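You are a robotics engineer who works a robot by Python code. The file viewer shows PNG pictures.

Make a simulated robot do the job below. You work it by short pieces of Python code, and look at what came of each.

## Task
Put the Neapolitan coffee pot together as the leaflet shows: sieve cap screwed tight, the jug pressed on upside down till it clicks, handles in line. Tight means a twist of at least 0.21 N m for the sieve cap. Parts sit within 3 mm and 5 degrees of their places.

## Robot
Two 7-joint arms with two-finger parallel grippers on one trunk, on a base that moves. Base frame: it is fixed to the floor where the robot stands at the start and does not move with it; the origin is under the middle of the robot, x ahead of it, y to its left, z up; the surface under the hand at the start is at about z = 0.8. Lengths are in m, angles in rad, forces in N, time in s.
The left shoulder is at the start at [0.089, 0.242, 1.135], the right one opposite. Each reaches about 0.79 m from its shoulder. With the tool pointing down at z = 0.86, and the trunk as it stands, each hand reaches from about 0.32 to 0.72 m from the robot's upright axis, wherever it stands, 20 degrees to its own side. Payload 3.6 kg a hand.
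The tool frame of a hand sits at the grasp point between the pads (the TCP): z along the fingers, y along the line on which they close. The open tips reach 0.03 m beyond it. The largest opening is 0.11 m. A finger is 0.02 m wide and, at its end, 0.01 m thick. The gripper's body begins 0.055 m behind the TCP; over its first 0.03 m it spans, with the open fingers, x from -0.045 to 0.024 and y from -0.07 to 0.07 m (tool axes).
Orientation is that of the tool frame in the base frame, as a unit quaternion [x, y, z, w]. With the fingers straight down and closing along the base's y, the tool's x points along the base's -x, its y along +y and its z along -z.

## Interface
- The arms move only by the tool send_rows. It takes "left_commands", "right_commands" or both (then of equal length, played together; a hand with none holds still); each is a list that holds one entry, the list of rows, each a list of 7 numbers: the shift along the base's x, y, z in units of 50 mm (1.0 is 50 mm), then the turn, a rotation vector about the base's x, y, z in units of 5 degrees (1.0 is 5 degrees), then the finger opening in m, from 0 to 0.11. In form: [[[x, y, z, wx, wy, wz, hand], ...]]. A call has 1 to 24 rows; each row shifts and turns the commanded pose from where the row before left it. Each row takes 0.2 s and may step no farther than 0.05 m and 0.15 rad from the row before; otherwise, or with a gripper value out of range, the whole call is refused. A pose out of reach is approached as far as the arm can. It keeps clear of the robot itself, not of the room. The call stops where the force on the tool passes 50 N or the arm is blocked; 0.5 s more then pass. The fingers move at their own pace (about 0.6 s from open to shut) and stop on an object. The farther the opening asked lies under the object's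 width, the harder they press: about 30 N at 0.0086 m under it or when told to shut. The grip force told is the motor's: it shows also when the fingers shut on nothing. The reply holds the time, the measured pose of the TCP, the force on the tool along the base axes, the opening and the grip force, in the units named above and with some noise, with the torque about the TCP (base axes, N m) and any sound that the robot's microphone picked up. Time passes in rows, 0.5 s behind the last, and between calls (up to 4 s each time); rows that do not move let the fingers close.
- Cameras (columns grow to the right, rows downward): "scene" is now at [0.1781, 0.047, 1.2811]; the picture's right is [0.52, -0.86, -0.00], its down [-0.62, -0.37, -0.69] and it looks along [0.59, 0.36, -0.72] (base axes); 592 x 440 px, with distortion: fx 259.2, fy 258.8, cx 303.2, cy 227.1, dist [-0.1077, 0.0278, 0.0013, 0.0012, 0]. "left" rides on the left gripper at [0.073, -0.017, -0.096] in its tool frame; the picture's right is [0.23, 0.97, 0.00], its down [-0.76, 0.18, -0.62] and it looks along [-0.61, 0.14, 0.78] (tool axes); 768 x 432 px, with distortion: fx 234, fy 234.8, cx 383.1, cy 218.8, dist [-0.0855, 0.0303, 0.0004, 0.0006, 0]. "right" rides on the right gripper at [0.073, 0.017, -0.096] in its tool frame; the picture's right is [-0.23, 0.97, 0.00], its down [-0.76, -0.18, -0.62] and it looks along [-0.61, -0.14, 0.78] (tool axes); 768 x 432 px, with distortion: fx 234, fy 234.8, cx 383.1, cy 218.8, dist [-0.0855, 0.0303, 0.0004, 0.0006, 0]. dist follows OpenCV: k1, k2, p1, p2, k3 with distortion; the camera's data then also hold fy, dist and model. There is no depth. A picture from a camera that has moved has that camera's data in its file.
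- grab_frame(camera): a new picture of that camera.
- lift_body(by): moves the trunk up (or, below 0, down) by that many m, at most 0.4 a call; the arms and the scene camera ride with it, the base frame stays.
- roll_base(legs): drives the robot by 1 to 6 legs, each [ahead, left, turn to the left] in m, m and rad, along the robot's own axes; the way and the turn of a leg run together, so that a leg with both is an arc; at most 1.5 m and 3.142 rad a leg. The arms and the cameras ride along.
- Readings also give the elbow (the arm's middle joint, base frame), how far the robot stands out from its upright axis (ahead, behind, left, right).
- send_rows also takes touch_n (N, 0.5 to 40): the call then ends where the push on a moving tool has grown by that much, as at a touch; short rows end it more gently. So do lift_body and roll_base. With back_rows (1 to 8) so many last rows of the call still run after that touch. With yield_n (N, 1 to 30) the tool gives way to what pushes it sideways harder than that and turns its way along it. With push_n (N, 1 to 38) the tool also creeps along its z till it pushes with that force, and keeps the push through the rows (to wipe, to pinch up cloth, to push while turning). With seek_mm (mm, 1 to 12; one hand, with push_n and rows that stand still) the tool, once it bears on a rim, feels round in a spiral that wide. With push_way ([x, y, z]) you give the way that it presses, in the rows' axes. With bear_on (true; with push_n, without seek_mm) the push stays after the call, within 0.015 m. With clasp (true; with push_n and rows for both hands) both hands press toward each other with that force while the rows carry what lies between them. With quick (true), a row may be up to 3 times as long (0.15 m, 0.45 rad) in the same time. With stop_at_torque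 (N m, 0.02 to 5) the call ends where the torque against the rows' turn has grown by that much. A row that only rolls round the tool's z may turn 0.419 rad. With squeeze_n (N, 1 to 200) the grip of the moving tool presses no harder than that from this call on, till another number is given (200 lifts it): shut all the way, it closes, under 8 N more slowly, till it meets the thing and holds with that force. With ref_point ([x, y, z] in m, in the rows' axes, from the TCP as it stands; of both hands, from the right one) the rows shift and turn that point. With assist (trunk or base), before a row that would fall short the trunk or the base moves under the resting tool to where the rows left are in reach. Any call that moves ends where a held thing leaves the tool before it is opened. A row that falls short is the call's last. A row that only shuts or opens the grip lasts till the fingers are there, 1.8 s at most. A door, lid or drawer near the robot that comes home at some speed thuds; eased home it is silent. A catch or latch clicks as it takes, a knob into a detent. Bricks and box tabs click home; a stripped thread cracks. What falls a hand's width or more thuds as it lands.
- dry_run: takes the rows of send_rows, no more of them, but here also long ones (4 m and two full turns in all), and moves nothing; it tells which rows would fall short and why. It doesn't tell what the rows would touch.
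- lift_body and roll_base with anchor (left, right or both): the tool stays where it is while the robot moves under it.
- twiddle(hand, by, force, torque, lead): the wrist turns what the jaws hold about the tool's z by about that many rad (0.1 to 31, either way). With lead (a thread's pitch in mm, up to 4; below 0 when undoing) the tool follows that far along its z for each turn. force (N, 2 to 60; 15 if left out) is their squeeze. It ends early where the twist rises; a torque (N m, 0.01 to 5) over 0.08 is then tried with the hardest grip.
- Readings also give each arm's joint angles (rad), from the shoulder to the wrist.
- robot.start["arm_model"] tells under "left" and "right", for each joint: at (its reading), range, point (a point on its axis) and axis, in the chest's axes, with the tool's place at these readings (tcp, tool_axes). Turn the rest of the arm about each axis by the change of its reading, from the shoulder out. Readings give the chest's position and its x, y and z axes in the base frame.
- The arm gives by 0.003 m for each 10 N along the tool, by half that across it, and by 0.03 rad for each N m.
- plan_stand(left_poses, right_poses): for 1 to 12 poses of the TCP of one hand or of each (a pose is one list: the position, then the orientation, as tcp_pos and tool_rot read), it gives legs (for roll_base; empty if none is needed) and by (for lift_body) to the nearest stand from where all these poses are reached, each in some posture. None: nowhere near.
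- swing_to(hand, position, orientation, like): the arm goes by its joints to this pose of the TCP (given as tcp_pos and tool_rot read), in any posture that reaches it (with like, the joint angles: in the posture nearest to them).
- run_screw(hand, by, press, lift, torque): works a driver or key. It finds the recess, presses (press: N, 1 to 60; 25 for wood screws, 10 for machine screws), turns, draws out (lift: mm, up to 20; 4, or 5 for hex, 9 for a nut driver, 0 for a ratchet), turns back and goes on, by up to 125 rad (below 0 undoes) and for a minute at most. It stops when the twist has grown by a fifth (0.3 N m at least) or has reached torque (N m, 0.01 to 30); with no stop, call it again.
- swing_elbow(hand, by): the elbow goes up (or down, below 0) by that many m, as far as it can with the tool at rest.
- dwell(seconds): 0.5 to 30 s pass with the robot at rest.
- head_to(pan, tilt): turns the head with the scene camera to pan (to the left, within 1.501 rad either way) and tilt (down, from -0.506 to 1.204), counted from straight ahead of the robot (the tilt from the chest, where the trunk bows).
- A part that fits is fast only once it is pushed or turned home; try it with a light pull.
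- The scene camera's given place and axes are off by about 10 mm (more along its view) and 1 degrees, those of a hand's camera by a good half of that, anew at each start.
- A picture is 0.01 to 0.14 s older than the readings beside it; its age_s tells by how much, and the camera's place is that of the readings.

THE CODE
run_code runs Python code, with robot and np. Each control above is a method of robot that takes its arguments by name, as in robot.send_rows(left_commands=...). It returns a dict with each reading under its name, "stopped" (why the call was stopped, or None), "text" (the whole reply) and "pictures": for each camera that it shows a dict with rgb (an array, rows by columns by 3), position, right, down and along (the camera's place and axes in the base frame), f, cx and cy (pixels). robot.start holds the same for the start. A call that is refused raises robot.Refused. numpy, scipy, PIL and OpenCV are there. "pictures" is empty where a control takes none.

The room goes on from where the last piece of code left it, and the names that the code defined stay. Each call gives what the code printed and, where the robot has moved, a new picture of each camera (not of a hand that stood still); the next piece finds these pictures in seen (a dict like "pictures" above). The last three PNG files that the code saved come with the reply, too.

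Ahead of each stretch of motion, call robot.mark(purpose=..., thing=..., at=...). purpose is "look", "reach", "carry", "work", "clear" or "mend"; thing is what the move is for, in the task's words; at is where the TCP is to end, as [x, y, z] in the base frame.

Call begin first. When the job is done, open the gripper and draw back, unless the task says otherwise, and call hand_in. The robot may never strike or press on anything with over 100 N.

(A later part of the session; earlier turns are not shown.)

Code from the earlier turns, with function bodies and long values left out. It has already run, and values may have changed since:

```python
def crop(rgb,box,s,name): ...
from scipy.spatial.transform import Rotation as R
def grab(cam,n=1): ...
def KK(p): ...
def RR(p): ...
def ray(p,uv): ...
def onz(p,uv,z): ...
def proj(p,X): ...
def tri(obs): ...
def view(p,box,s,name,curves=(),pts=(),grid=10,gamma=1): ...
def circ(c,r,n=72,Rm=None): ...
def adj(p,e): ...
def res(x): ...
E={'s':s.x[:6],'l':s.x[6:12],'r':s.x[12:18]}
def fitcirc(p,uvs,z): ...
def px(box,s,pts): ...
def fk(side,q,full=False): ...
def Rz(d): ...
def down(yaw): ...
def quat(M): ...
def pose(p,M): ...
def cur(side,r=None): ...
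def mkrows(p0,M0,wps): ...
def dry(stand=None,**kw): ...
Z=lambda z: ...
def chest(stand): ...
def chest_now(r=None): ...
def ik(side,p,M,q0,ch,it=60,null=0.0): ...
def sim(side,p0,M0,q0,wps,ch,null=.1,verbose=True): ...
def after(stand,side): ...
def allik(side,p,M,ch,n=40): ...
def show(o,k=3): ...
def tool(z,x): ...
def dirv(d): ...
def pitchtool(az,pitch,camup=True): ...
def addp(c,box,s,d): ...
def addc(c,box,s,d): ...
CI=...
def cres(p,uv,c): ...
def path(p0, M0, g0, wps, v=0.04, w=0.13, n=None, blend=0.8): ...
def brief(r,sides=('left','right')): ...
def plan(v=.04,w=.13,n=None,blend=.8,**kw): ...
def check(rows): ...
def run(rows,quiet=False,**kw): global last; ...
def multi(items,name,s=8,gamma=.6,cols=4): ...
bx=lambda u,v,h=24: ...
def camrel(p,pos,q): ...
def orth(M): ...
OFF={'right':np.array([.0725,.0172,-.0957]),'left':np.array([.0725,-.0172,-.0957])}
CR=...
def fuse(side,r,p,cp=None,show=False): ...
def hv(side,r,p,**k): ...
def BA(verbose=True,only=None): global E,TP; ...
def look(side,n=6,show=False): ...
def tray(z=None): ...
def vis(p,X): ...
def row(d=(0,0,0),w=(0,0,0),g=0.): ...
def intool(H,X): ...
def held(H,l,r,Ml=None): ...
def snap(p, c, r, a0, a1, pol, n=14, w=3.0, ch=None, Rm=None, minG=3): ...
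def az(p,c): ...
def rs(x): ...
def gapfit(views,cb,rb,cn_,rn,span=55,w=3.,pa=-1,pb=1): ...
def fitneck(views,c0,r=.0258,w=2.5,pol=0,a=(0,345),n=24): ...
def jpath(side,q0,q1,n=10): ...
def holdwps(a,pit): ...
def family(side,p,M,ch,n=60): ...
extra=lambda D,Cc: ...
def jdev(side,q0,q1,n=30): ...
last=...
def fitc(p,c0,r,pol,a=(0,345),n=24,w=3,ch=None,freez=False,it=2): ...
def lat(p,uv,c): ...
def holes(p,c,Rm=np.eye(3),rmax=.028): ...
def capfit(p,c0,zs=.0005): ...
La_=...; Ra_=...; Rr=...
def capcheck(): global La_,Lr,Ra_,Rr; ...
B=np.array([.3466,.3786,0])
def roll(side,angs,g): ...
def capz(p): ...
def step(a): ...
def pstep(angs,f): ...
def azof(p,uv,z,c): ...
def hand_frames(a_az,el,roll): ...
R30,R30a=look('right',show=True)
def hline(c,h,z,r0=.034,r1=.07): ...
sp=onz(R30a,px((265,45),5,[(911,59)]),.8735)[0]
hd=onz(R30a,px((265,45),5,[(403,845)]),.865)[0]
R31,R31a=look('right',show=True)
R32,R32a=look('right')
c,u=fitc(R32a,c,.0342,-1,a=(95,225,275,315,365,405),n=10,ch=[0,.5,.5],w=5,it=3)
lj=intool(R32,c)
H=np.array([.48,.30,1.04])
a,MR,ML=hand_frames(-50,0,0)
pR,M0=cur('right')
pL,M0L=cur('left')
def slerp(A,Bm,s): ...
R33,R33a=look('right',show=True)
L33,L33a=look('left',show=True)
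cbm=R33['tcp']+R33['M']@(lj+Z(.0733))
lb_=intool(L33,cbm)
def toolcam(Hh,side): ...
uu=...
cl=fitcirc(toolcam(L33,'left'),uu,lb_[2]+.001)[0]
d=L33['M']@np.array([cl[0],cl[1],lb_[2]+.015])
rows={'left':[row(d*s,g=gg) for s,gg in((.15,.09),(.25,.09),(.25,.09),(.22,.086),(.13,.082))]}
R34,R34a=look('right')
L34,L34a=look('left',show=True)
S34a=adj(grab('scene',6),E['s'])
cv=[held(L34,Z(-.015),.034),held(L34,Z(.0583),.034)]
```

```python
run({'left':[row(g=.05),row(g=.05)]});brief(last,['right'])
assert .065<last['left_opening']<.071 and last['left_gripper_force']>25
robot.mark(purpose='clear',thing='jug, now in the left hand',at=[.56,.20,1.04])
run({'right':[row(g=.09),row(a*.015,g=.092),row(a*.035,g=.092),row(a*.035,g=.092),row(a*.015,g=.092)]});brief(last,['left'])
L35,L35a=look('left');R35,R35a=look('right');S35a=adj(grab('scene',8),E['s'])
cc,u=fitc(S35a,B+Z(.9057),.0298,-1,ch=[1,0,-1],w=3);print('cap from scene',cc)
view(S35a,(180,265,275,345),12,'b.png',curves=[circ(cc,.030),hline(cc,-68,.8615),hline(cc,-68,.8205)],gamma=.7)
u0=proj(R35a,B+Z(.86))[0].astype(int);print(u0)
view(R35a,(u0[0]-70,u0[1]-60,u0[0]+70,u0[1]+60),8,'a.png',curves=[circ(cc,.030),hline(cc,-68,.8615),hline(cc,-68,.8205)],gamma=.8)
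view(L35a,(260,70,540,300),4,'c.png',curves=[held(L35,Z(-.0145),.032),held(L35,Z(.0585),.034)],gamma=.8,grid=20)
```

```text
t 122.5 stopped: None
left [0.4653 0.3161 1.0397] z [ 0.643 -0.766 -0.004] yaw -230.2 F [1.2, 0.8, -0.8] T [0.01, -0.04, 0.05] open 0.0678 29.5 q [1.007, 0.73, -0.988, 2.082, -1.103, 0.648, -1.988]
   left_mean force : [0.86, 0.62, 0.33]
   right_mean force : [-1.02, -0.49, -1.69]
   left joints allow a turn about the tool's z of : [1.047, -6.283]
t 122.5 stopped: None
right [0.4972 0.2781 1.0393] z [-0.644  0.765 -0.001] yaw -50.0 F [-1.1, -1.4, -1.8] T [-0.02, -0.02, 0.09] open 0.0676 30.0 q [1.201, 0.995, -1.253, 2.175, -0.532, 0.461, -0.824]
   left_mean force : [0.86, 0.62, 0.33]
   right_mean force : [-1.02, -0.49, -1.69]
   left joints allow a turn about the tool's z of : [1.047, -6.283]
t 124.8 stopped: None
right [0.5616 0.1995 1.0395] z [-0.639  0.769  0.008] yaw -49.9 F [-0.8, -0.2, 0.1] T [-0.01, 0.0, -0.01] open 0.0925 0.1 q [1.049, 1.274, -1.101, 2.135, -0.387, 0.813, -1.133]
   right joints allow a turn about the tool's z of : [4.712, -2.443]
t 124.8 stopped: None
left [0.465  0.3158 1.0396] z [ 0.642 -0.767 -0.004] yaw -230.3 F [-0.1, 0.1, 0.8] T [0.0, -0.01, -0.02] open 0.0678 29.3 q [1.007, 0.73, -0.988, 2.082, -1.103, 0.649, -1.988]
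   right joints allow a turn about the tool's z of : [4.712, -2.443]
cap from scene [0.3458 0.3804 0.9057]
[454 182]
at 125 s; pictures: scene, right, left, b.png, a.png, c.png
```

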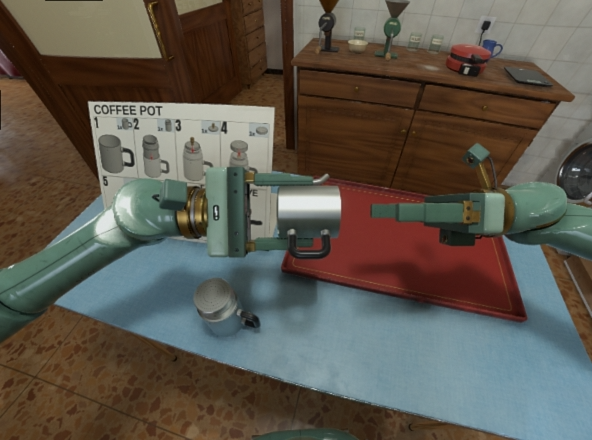

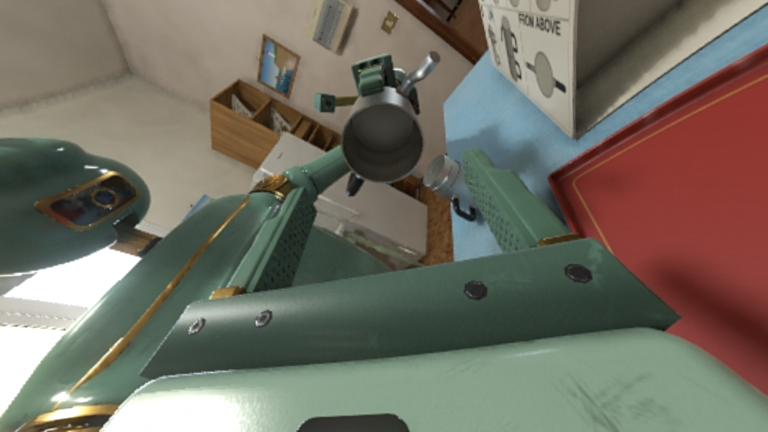

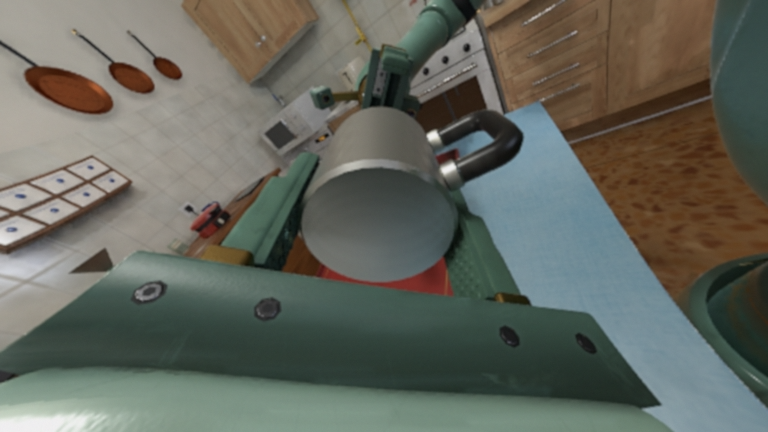

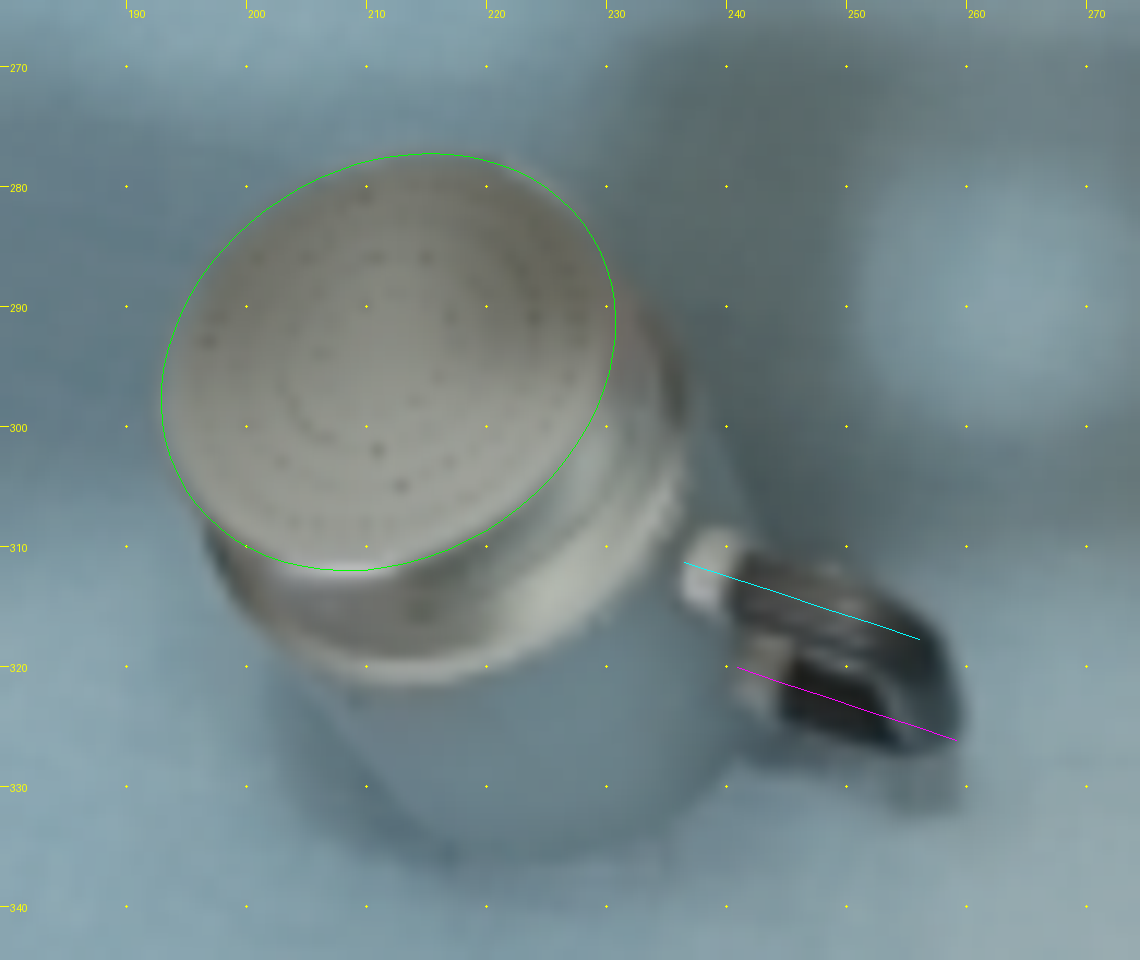

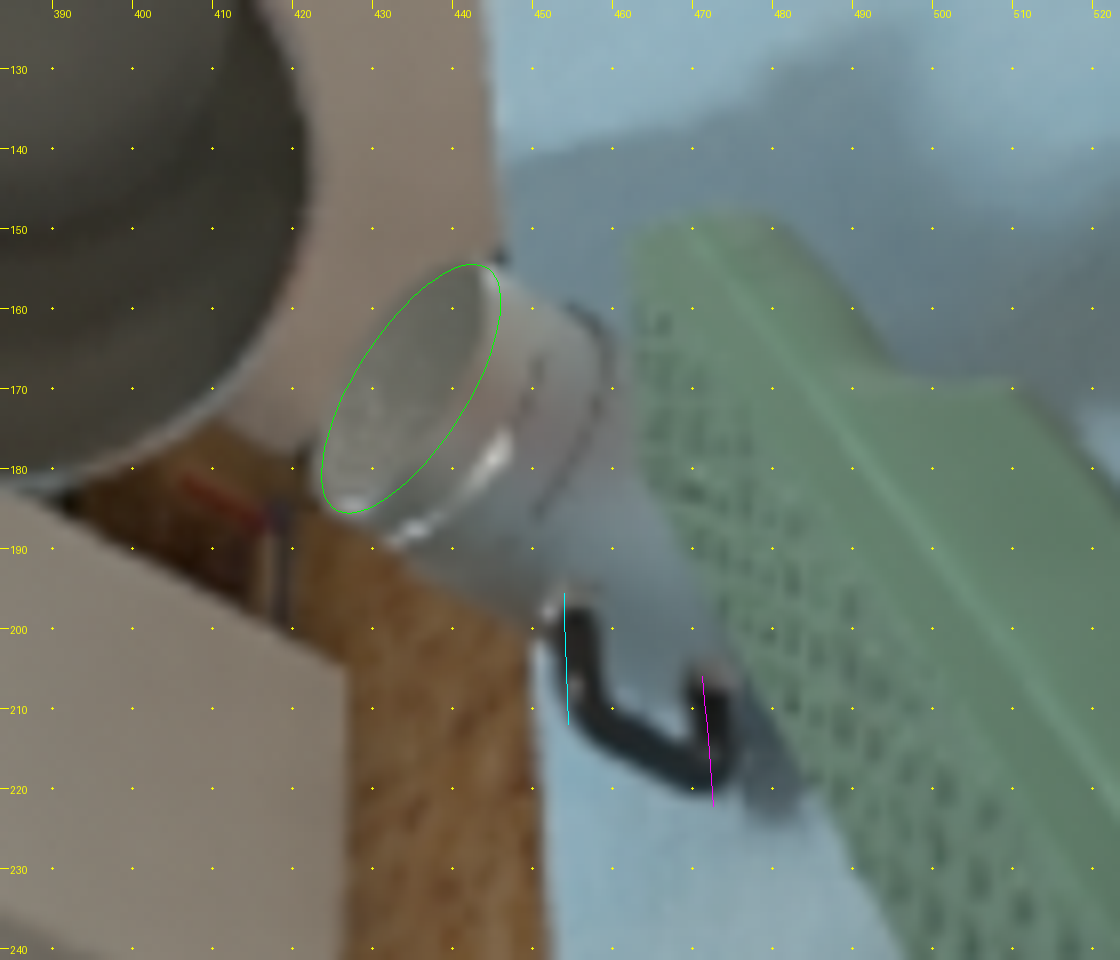

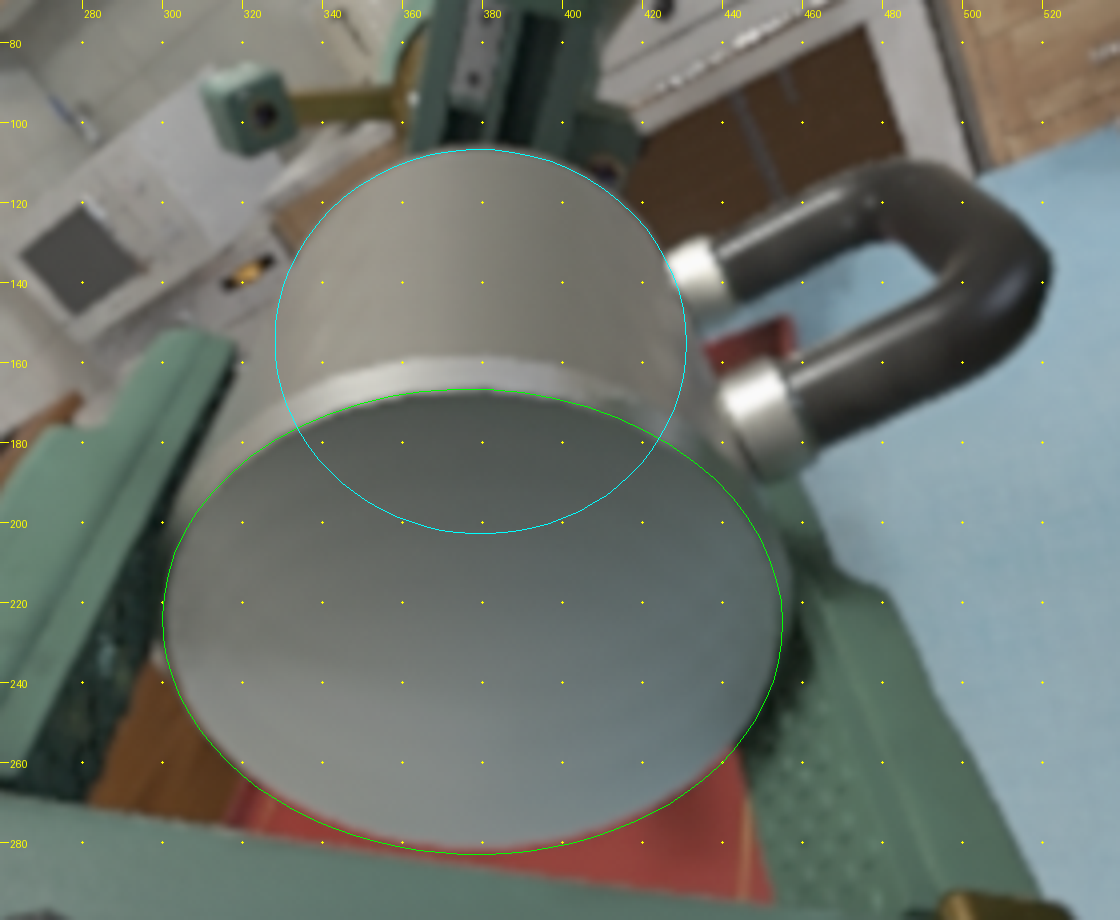

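```python
TC=toolcam(L35,'left')
for z in(0.,.003):print(z,azof(TC,px((260,70),4,[(808,402),(880,370),(950,337)]),z,np.zeros(3)))
for z in(.043,.046):print(z,azof(TC,px((260,70),4,[(728,272),(790,242),(840,217)]),z,np.zeros(3)))
B=np.array([.3460,.3802,0]);pL,M0L=cur('left');MT=down(157)
rows=plan(left=[(np.array([.385,.358,1.03]),slerp(M0L,MT,.7),.05),(B+Z(.995),MT,.05),(B+Z(.972),MT,.05)],v=.02,blend=.8)
if check(rows):
    robot.mark(purpose='carry',thing='jug, upside down onto the pot',at=[.346,.380,.936])
    run(rows)
def jugviews():
    global Lr,La_,Rr,Ra_,Sa_
    Lr,La_=look('left',show=True);Rr,Ra_=look('right');Sa_=adj(grab('scene',8),E['s'])
    print('mouth',Lr['tcp']+Lr['M']@Z(.0585))
    cv=[circ(B+Z(.8775),.0337),held(Lr,Z(.0585),.034)]
    view(La_,(310,55,540,200),6,'a.png',curves=cv,gamma=.8)
    view(Sa_,(150,225,290,345),9,'b.png',curves=cv,gamma=.7)
    view(Ra_,(365,110,490,235),9,'c.png',curves=cv,gamma=.8)
jugviews()
```

```text
0.0 [[42.2 41.6]
 [43.1 49.1]
 [43.5 56.2]]
0.003 [[44.9 41.7]
 [45.4 49.5]
 [45.5 56.9]]
0.043 [[45.1 41.1]
 [45.7 50.1]
 [45.9 57.3]]
0.046 [[46.9 41.2]
 [47.2 50.5]
 [47.2 57.8]]
17 rows: every row is in reach
t 129.1 stopped: None
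left [0.3448 0.3774 0.9729] z [-0.002 -0.002 -1.   ] yaw -202.8 F [0.9, -0.3, 0.3] T [0.0, 0.01, 0.02] open 0.0678 30.2 q [2.026, 0.668, -1.744, 2.271, -1.946, 1.724, -0.099]
   left joints allow a turn about the tool's z of : [2.967, -3.665]
tcp [0.3448 0.3774 0.9729] [0.3453 0.3786 0.973 ] [0.3451 0.3791 0.973 ] z [-0.0024 -0.0016 -1.    ] [-0.0015 -0.0016 -1.    ] [-0.0028  0.0001 -1.    ]
mouth [0.3449 0.3783 0.9145]
at 129 s; pictures: scene, left, a.png, b.png, c.png
```

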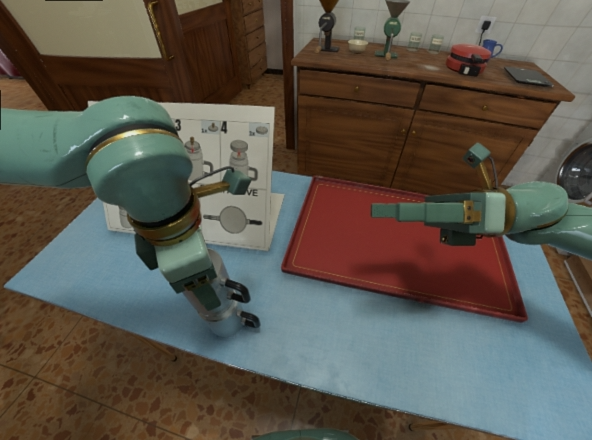

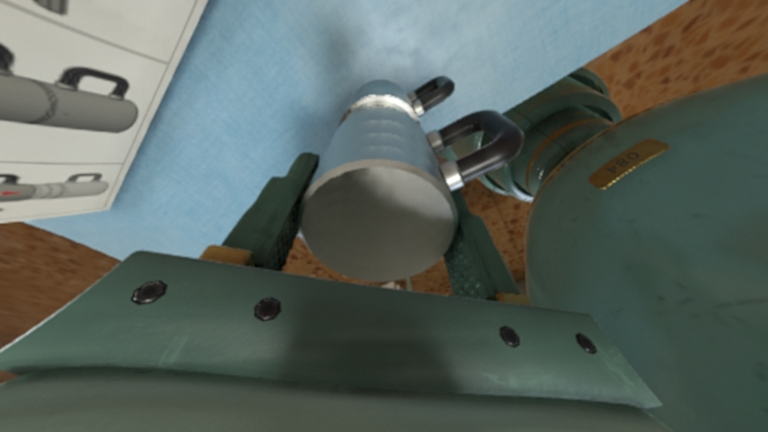

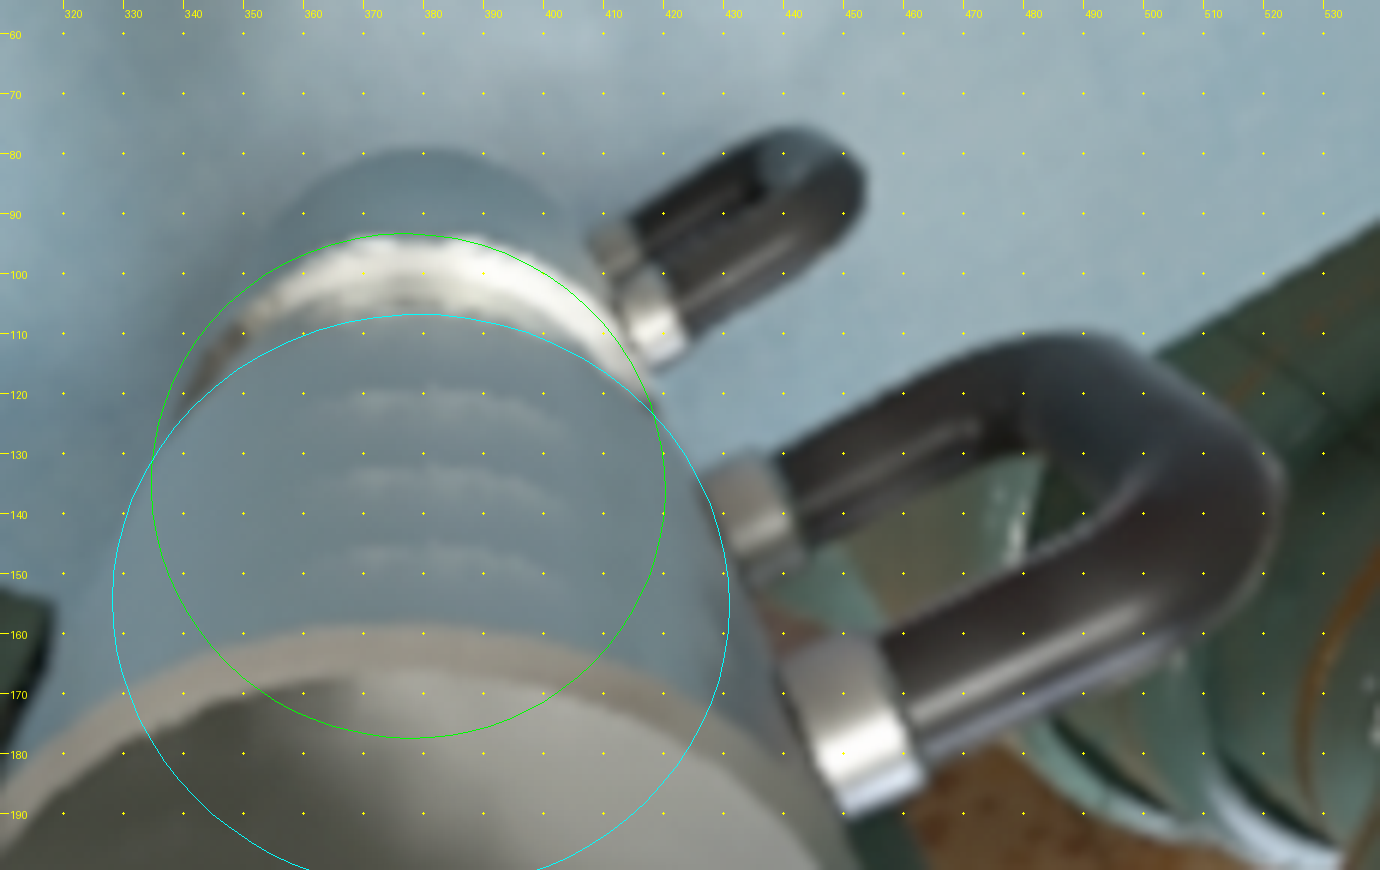

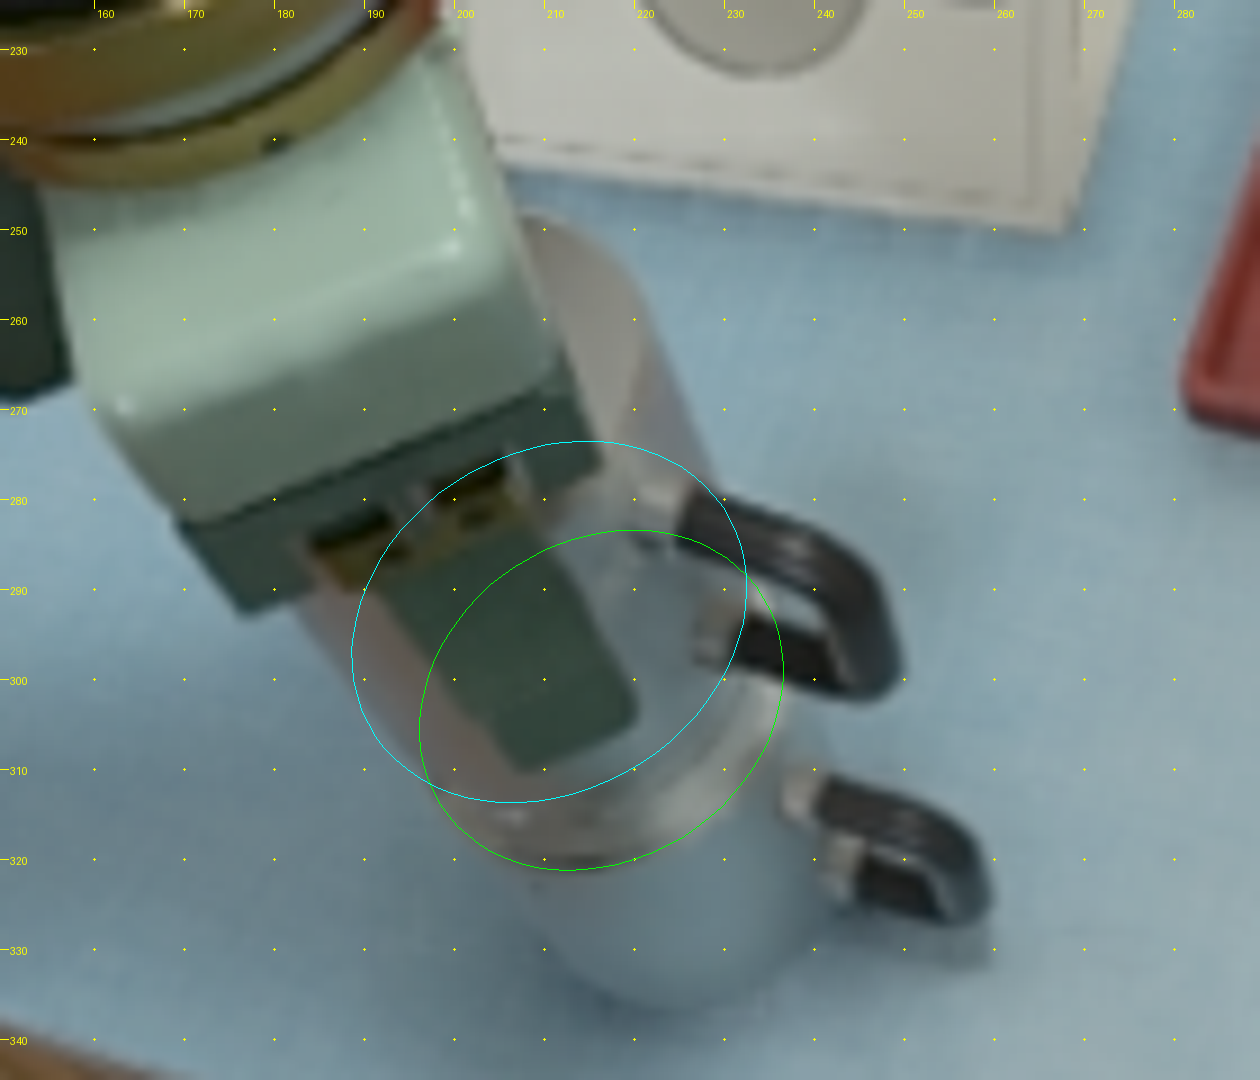

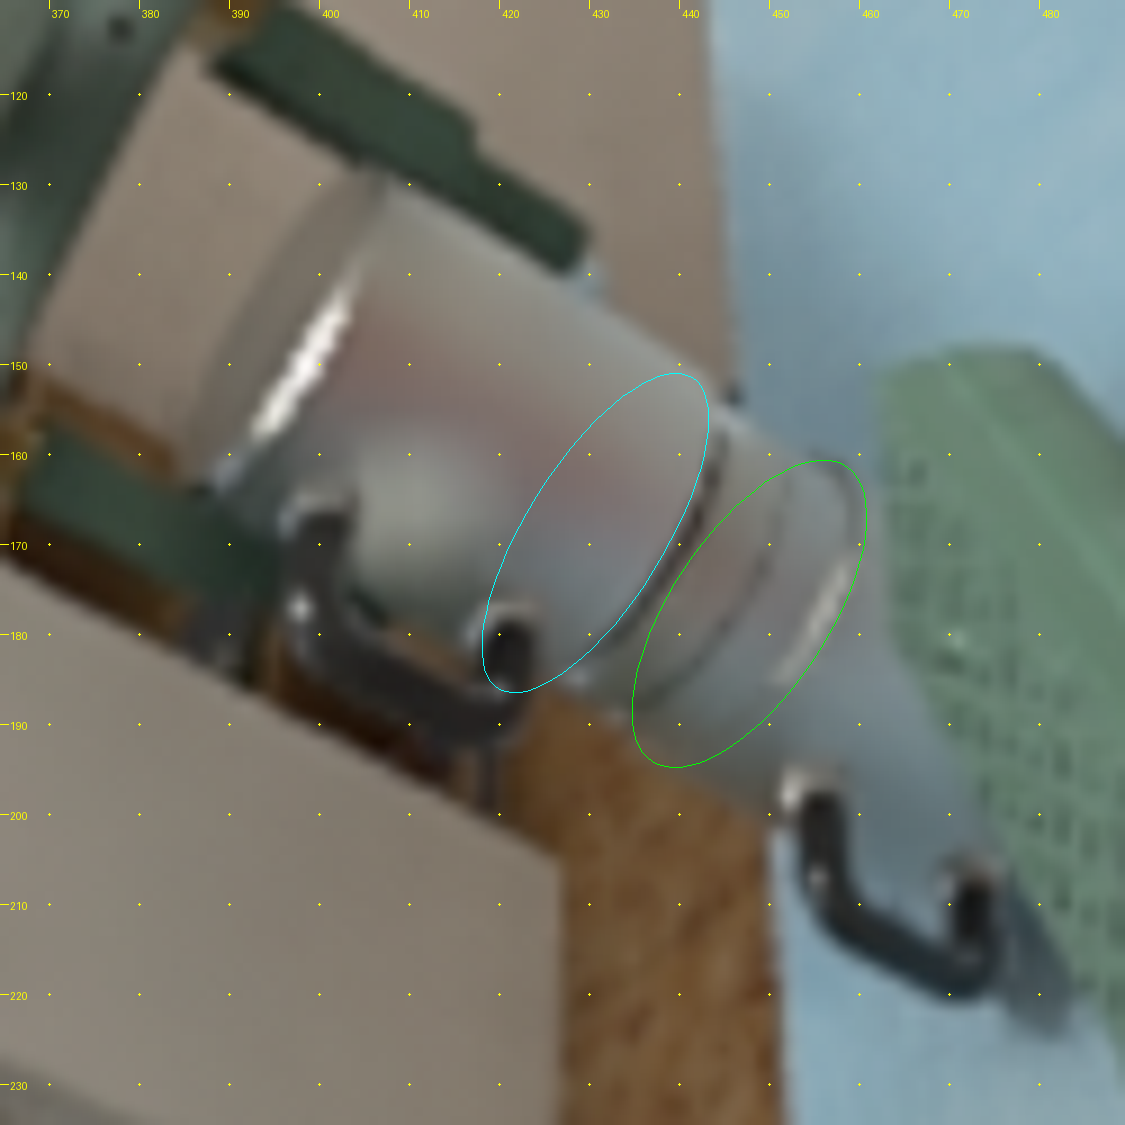

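```python
mo=Lr['tcp']+Lr['M']@Z(.0585)
fl,u=fitc(La_,B+Z(.8775),.0338,-1,a=(-60,25),n=16);print('flange from left',fl,'mouth',mo)
def xline(obs_):
    A=[];b=[]
    for p,uv in obs_:
        d=ray(p,uv)[0][:2];d/=np.linalg.norm(d);n=np.array([-d[1],d[0]]);A.append(n);b.append(n@p['position'][:2])
    return np.linalg.lstsq(np.array(A),np.array(b),rcond=None)[0]
jb=xline([(Sa_,px((150,225),9,[(858,625)])),(Ra_,px((365,110),9,[(410,685)]))])
bb=xline([(Sa_,px((150,225),9,[(962,872)])),(Ra_,px((365,110),9,[(895,950)]))])
for n,v in(('jug',jb-mo[:2]),('boiler',bb-B[:2])):print(n,np.degrees(np.arctan2(v[1],v[0])),np.linalg.norm(v))
for nm,q,c_ in(('jug',[(325,560),(505,660)],mo),('boiler',[(822,840),(975,915)],B)):
    d=ray(Ra_,px((365,110),9,q));n=dirv(22);t=((np.r_[c_[:2],0]-Ra_['position'])@n)/(d@n);print(nm,'bar z',(Ra_['position']+d*t[:,None])[:,2])
print('boiler bar, left cam',azof(La_,px((310,55),6,[(680,308),(740,268),(800,228)]),.859,fl))
print('jug bar, left cam',azof(La_,px((310,55),6,[(915,690),(1020,645),(1120,598)]),.9705,mo))
```

```text
flange from left [0.3453 0.3784 0.8775] mouth [0.3449 0.3783 0.9145]
jug -67.15792831987595 0.06462080994624549
boiler -67.00150159922866 0.06658094018605067
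jug bar z [0.969  0.9311]
boiler bar z [0.8585 0.8185]
boiler bar, left cam [[-67.5  40.6]
 [-67.1  49.7]
 [-66.8  58.5]]
jug bar, left cam [[-66.9  41.9]
 [-67.7  49.4]
 [-67.9  56.4]]
at 129 s; pictures: none, as the robot has not moved
```

```python
run({'left':[row((.0005,.0006,-.004),g=.05)]+[row((0,0,-.005),g=.05)]*5+[row((0,0,-.003),g=.05)]*5},touch_n=5)
print(last['text'].split('\n')[-3:])
jugviews()
```

```text
t 131.7 stopped: stopped in row 11 (left hand): the force on the tool changed by as much as was asked; the commanded pose now lies on the row's line, as far along as the tool got
left [0.3449 0.3781 0.9392] z [-0.003  0.007 -1.   ] yaw -202.8 F [0.2, 0.5, 1.6] T [-0.05, 0.08, -0.04] open 0.0678 29.9 q [1.957, 0.66, -1.796, 2.276, -2.035, 1.672, -0.054]
   left joints allow a turn about the tool's z of : [2.967, -3.665]
   heard : snap
   stopped in row 11 (left hand) : the force on the tool changed by as much as was asked; the commanded pose now lies on the row's line, as far along as the tool got
['head pan, tilt: [-0.08, 0.85]', 'heard: snap', "stopped in row 11 (left hand): the force on the tool changed by as much as was asked; the commanded pose now lies on the row's line, as far along as the tool got"]
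tcp [0.3449 0.3781 0.9392] [0.3456 0.3791 0.94  ] [0.346  0.3801 0.9395] z [-0.0027  0.0067 -1.    ] [ 0.0001  0.0068 -1.    ] [ 0.0021  0.0067 -1.    ]
mouth [0.3455 0.3795 0.8811]
at 132 s; pictures: scene, left, a.png, b.png, c.png
```

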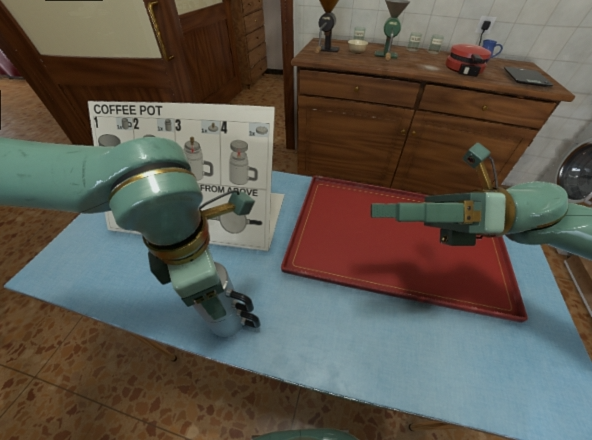

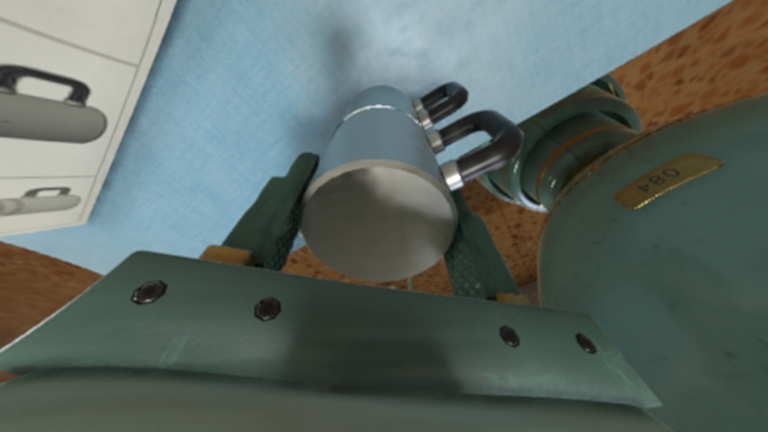

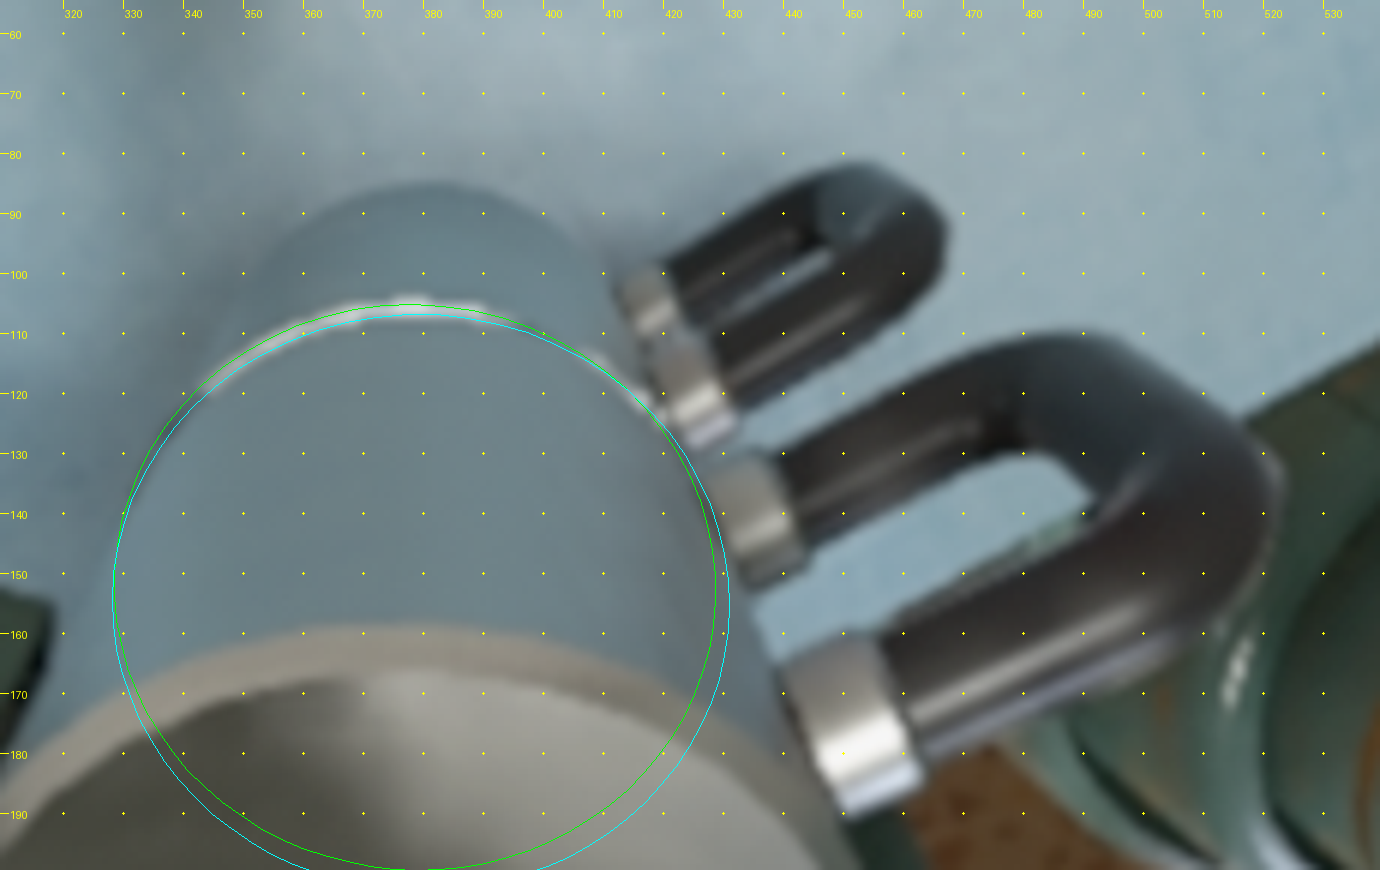

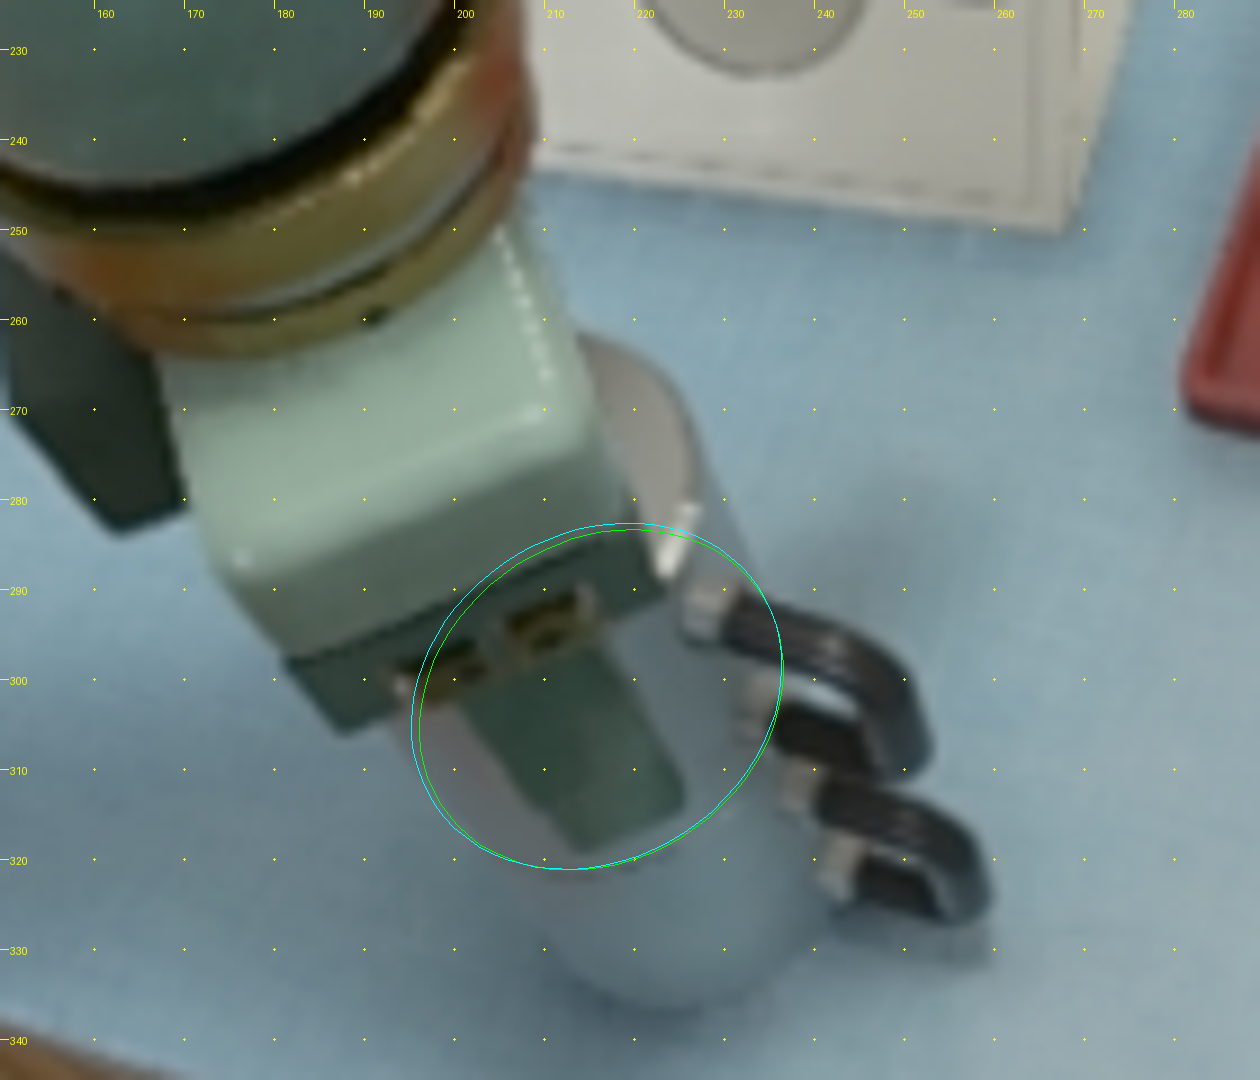

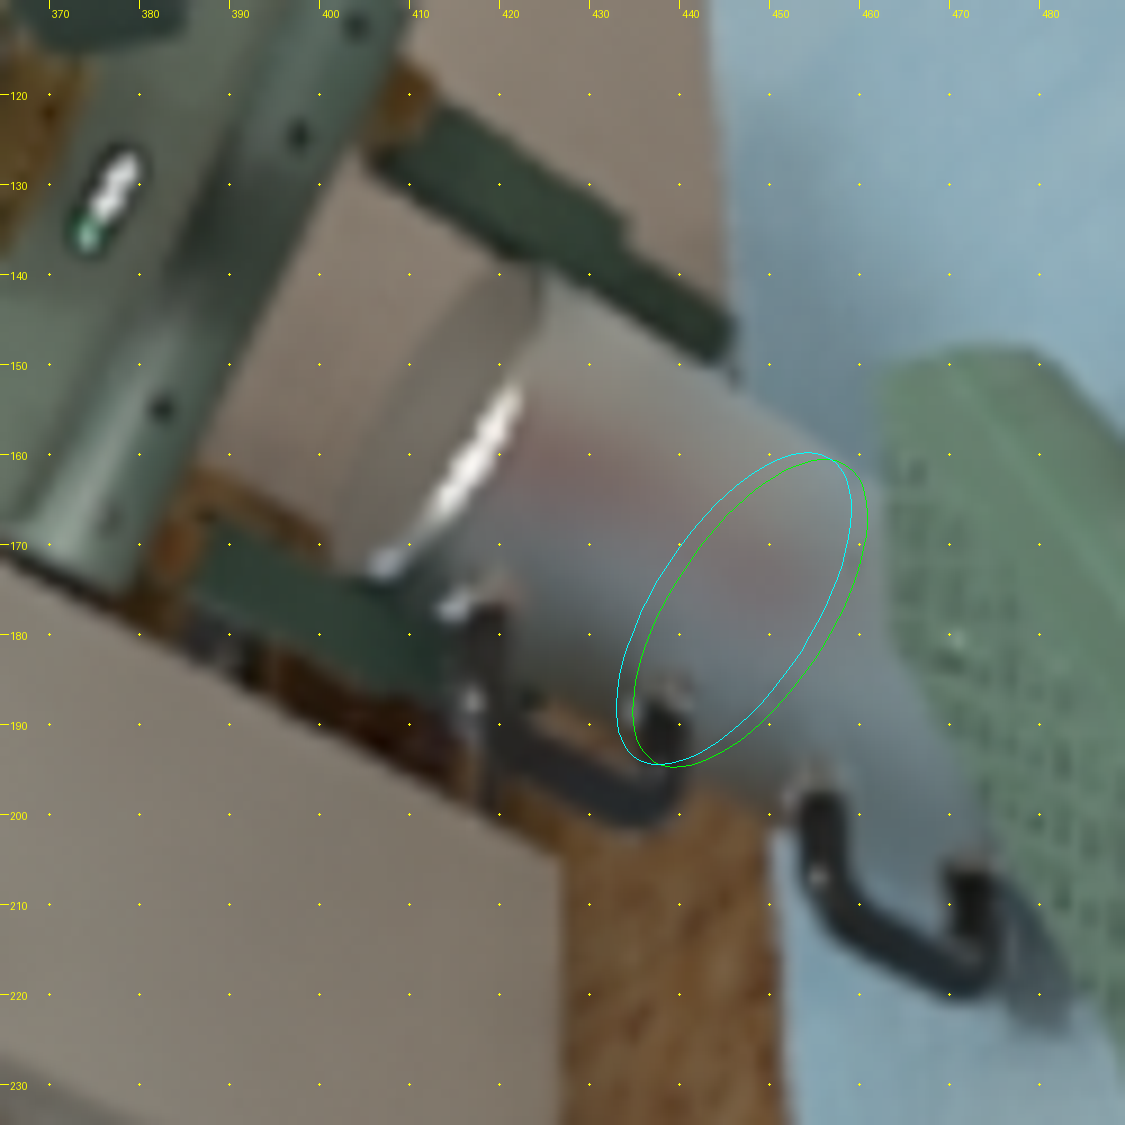

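```python
robot.mark(purpose='work',thing='jug, pressed home',at=[.3455,.379,.936])
La0=La_
run({'left':[row(g=.05)]*7},push_n=25)
jugviews()
```

```text
t 133.6 stopped: None
left [0.3451 0.3776 0.9389] z [-0.001  0.004 -1.   ] yaw -202.8 F [-4.3, 1.9, 25.2] T [0.11, 0.01, -0.04] open 0.0678 30.1 q [1.951, 0.658, -1.796, 2.271, -2.035, 1.672, -0.056]
   left_mean force : [-1.98, 2.53, 21.76]
   right_mean force : [0.05, -0.01, -0.09]
   left joints allow a turn about the tool's z of : [2.967, -3.665]
tcp [0.3451 0.3776 0.9389] [0.3463 0.3781 0.9389] [0.3466 0.3801 0.9383] z [-0.0012  0.0043 -1.    ] [-0.0007  0.003  -1.    ] [-0.0008  0.0044 -1.    ]
mouth [0.346  0.3788 0.8802]
at 134 s; pictures: scene, a.png, b.png, c.png
```

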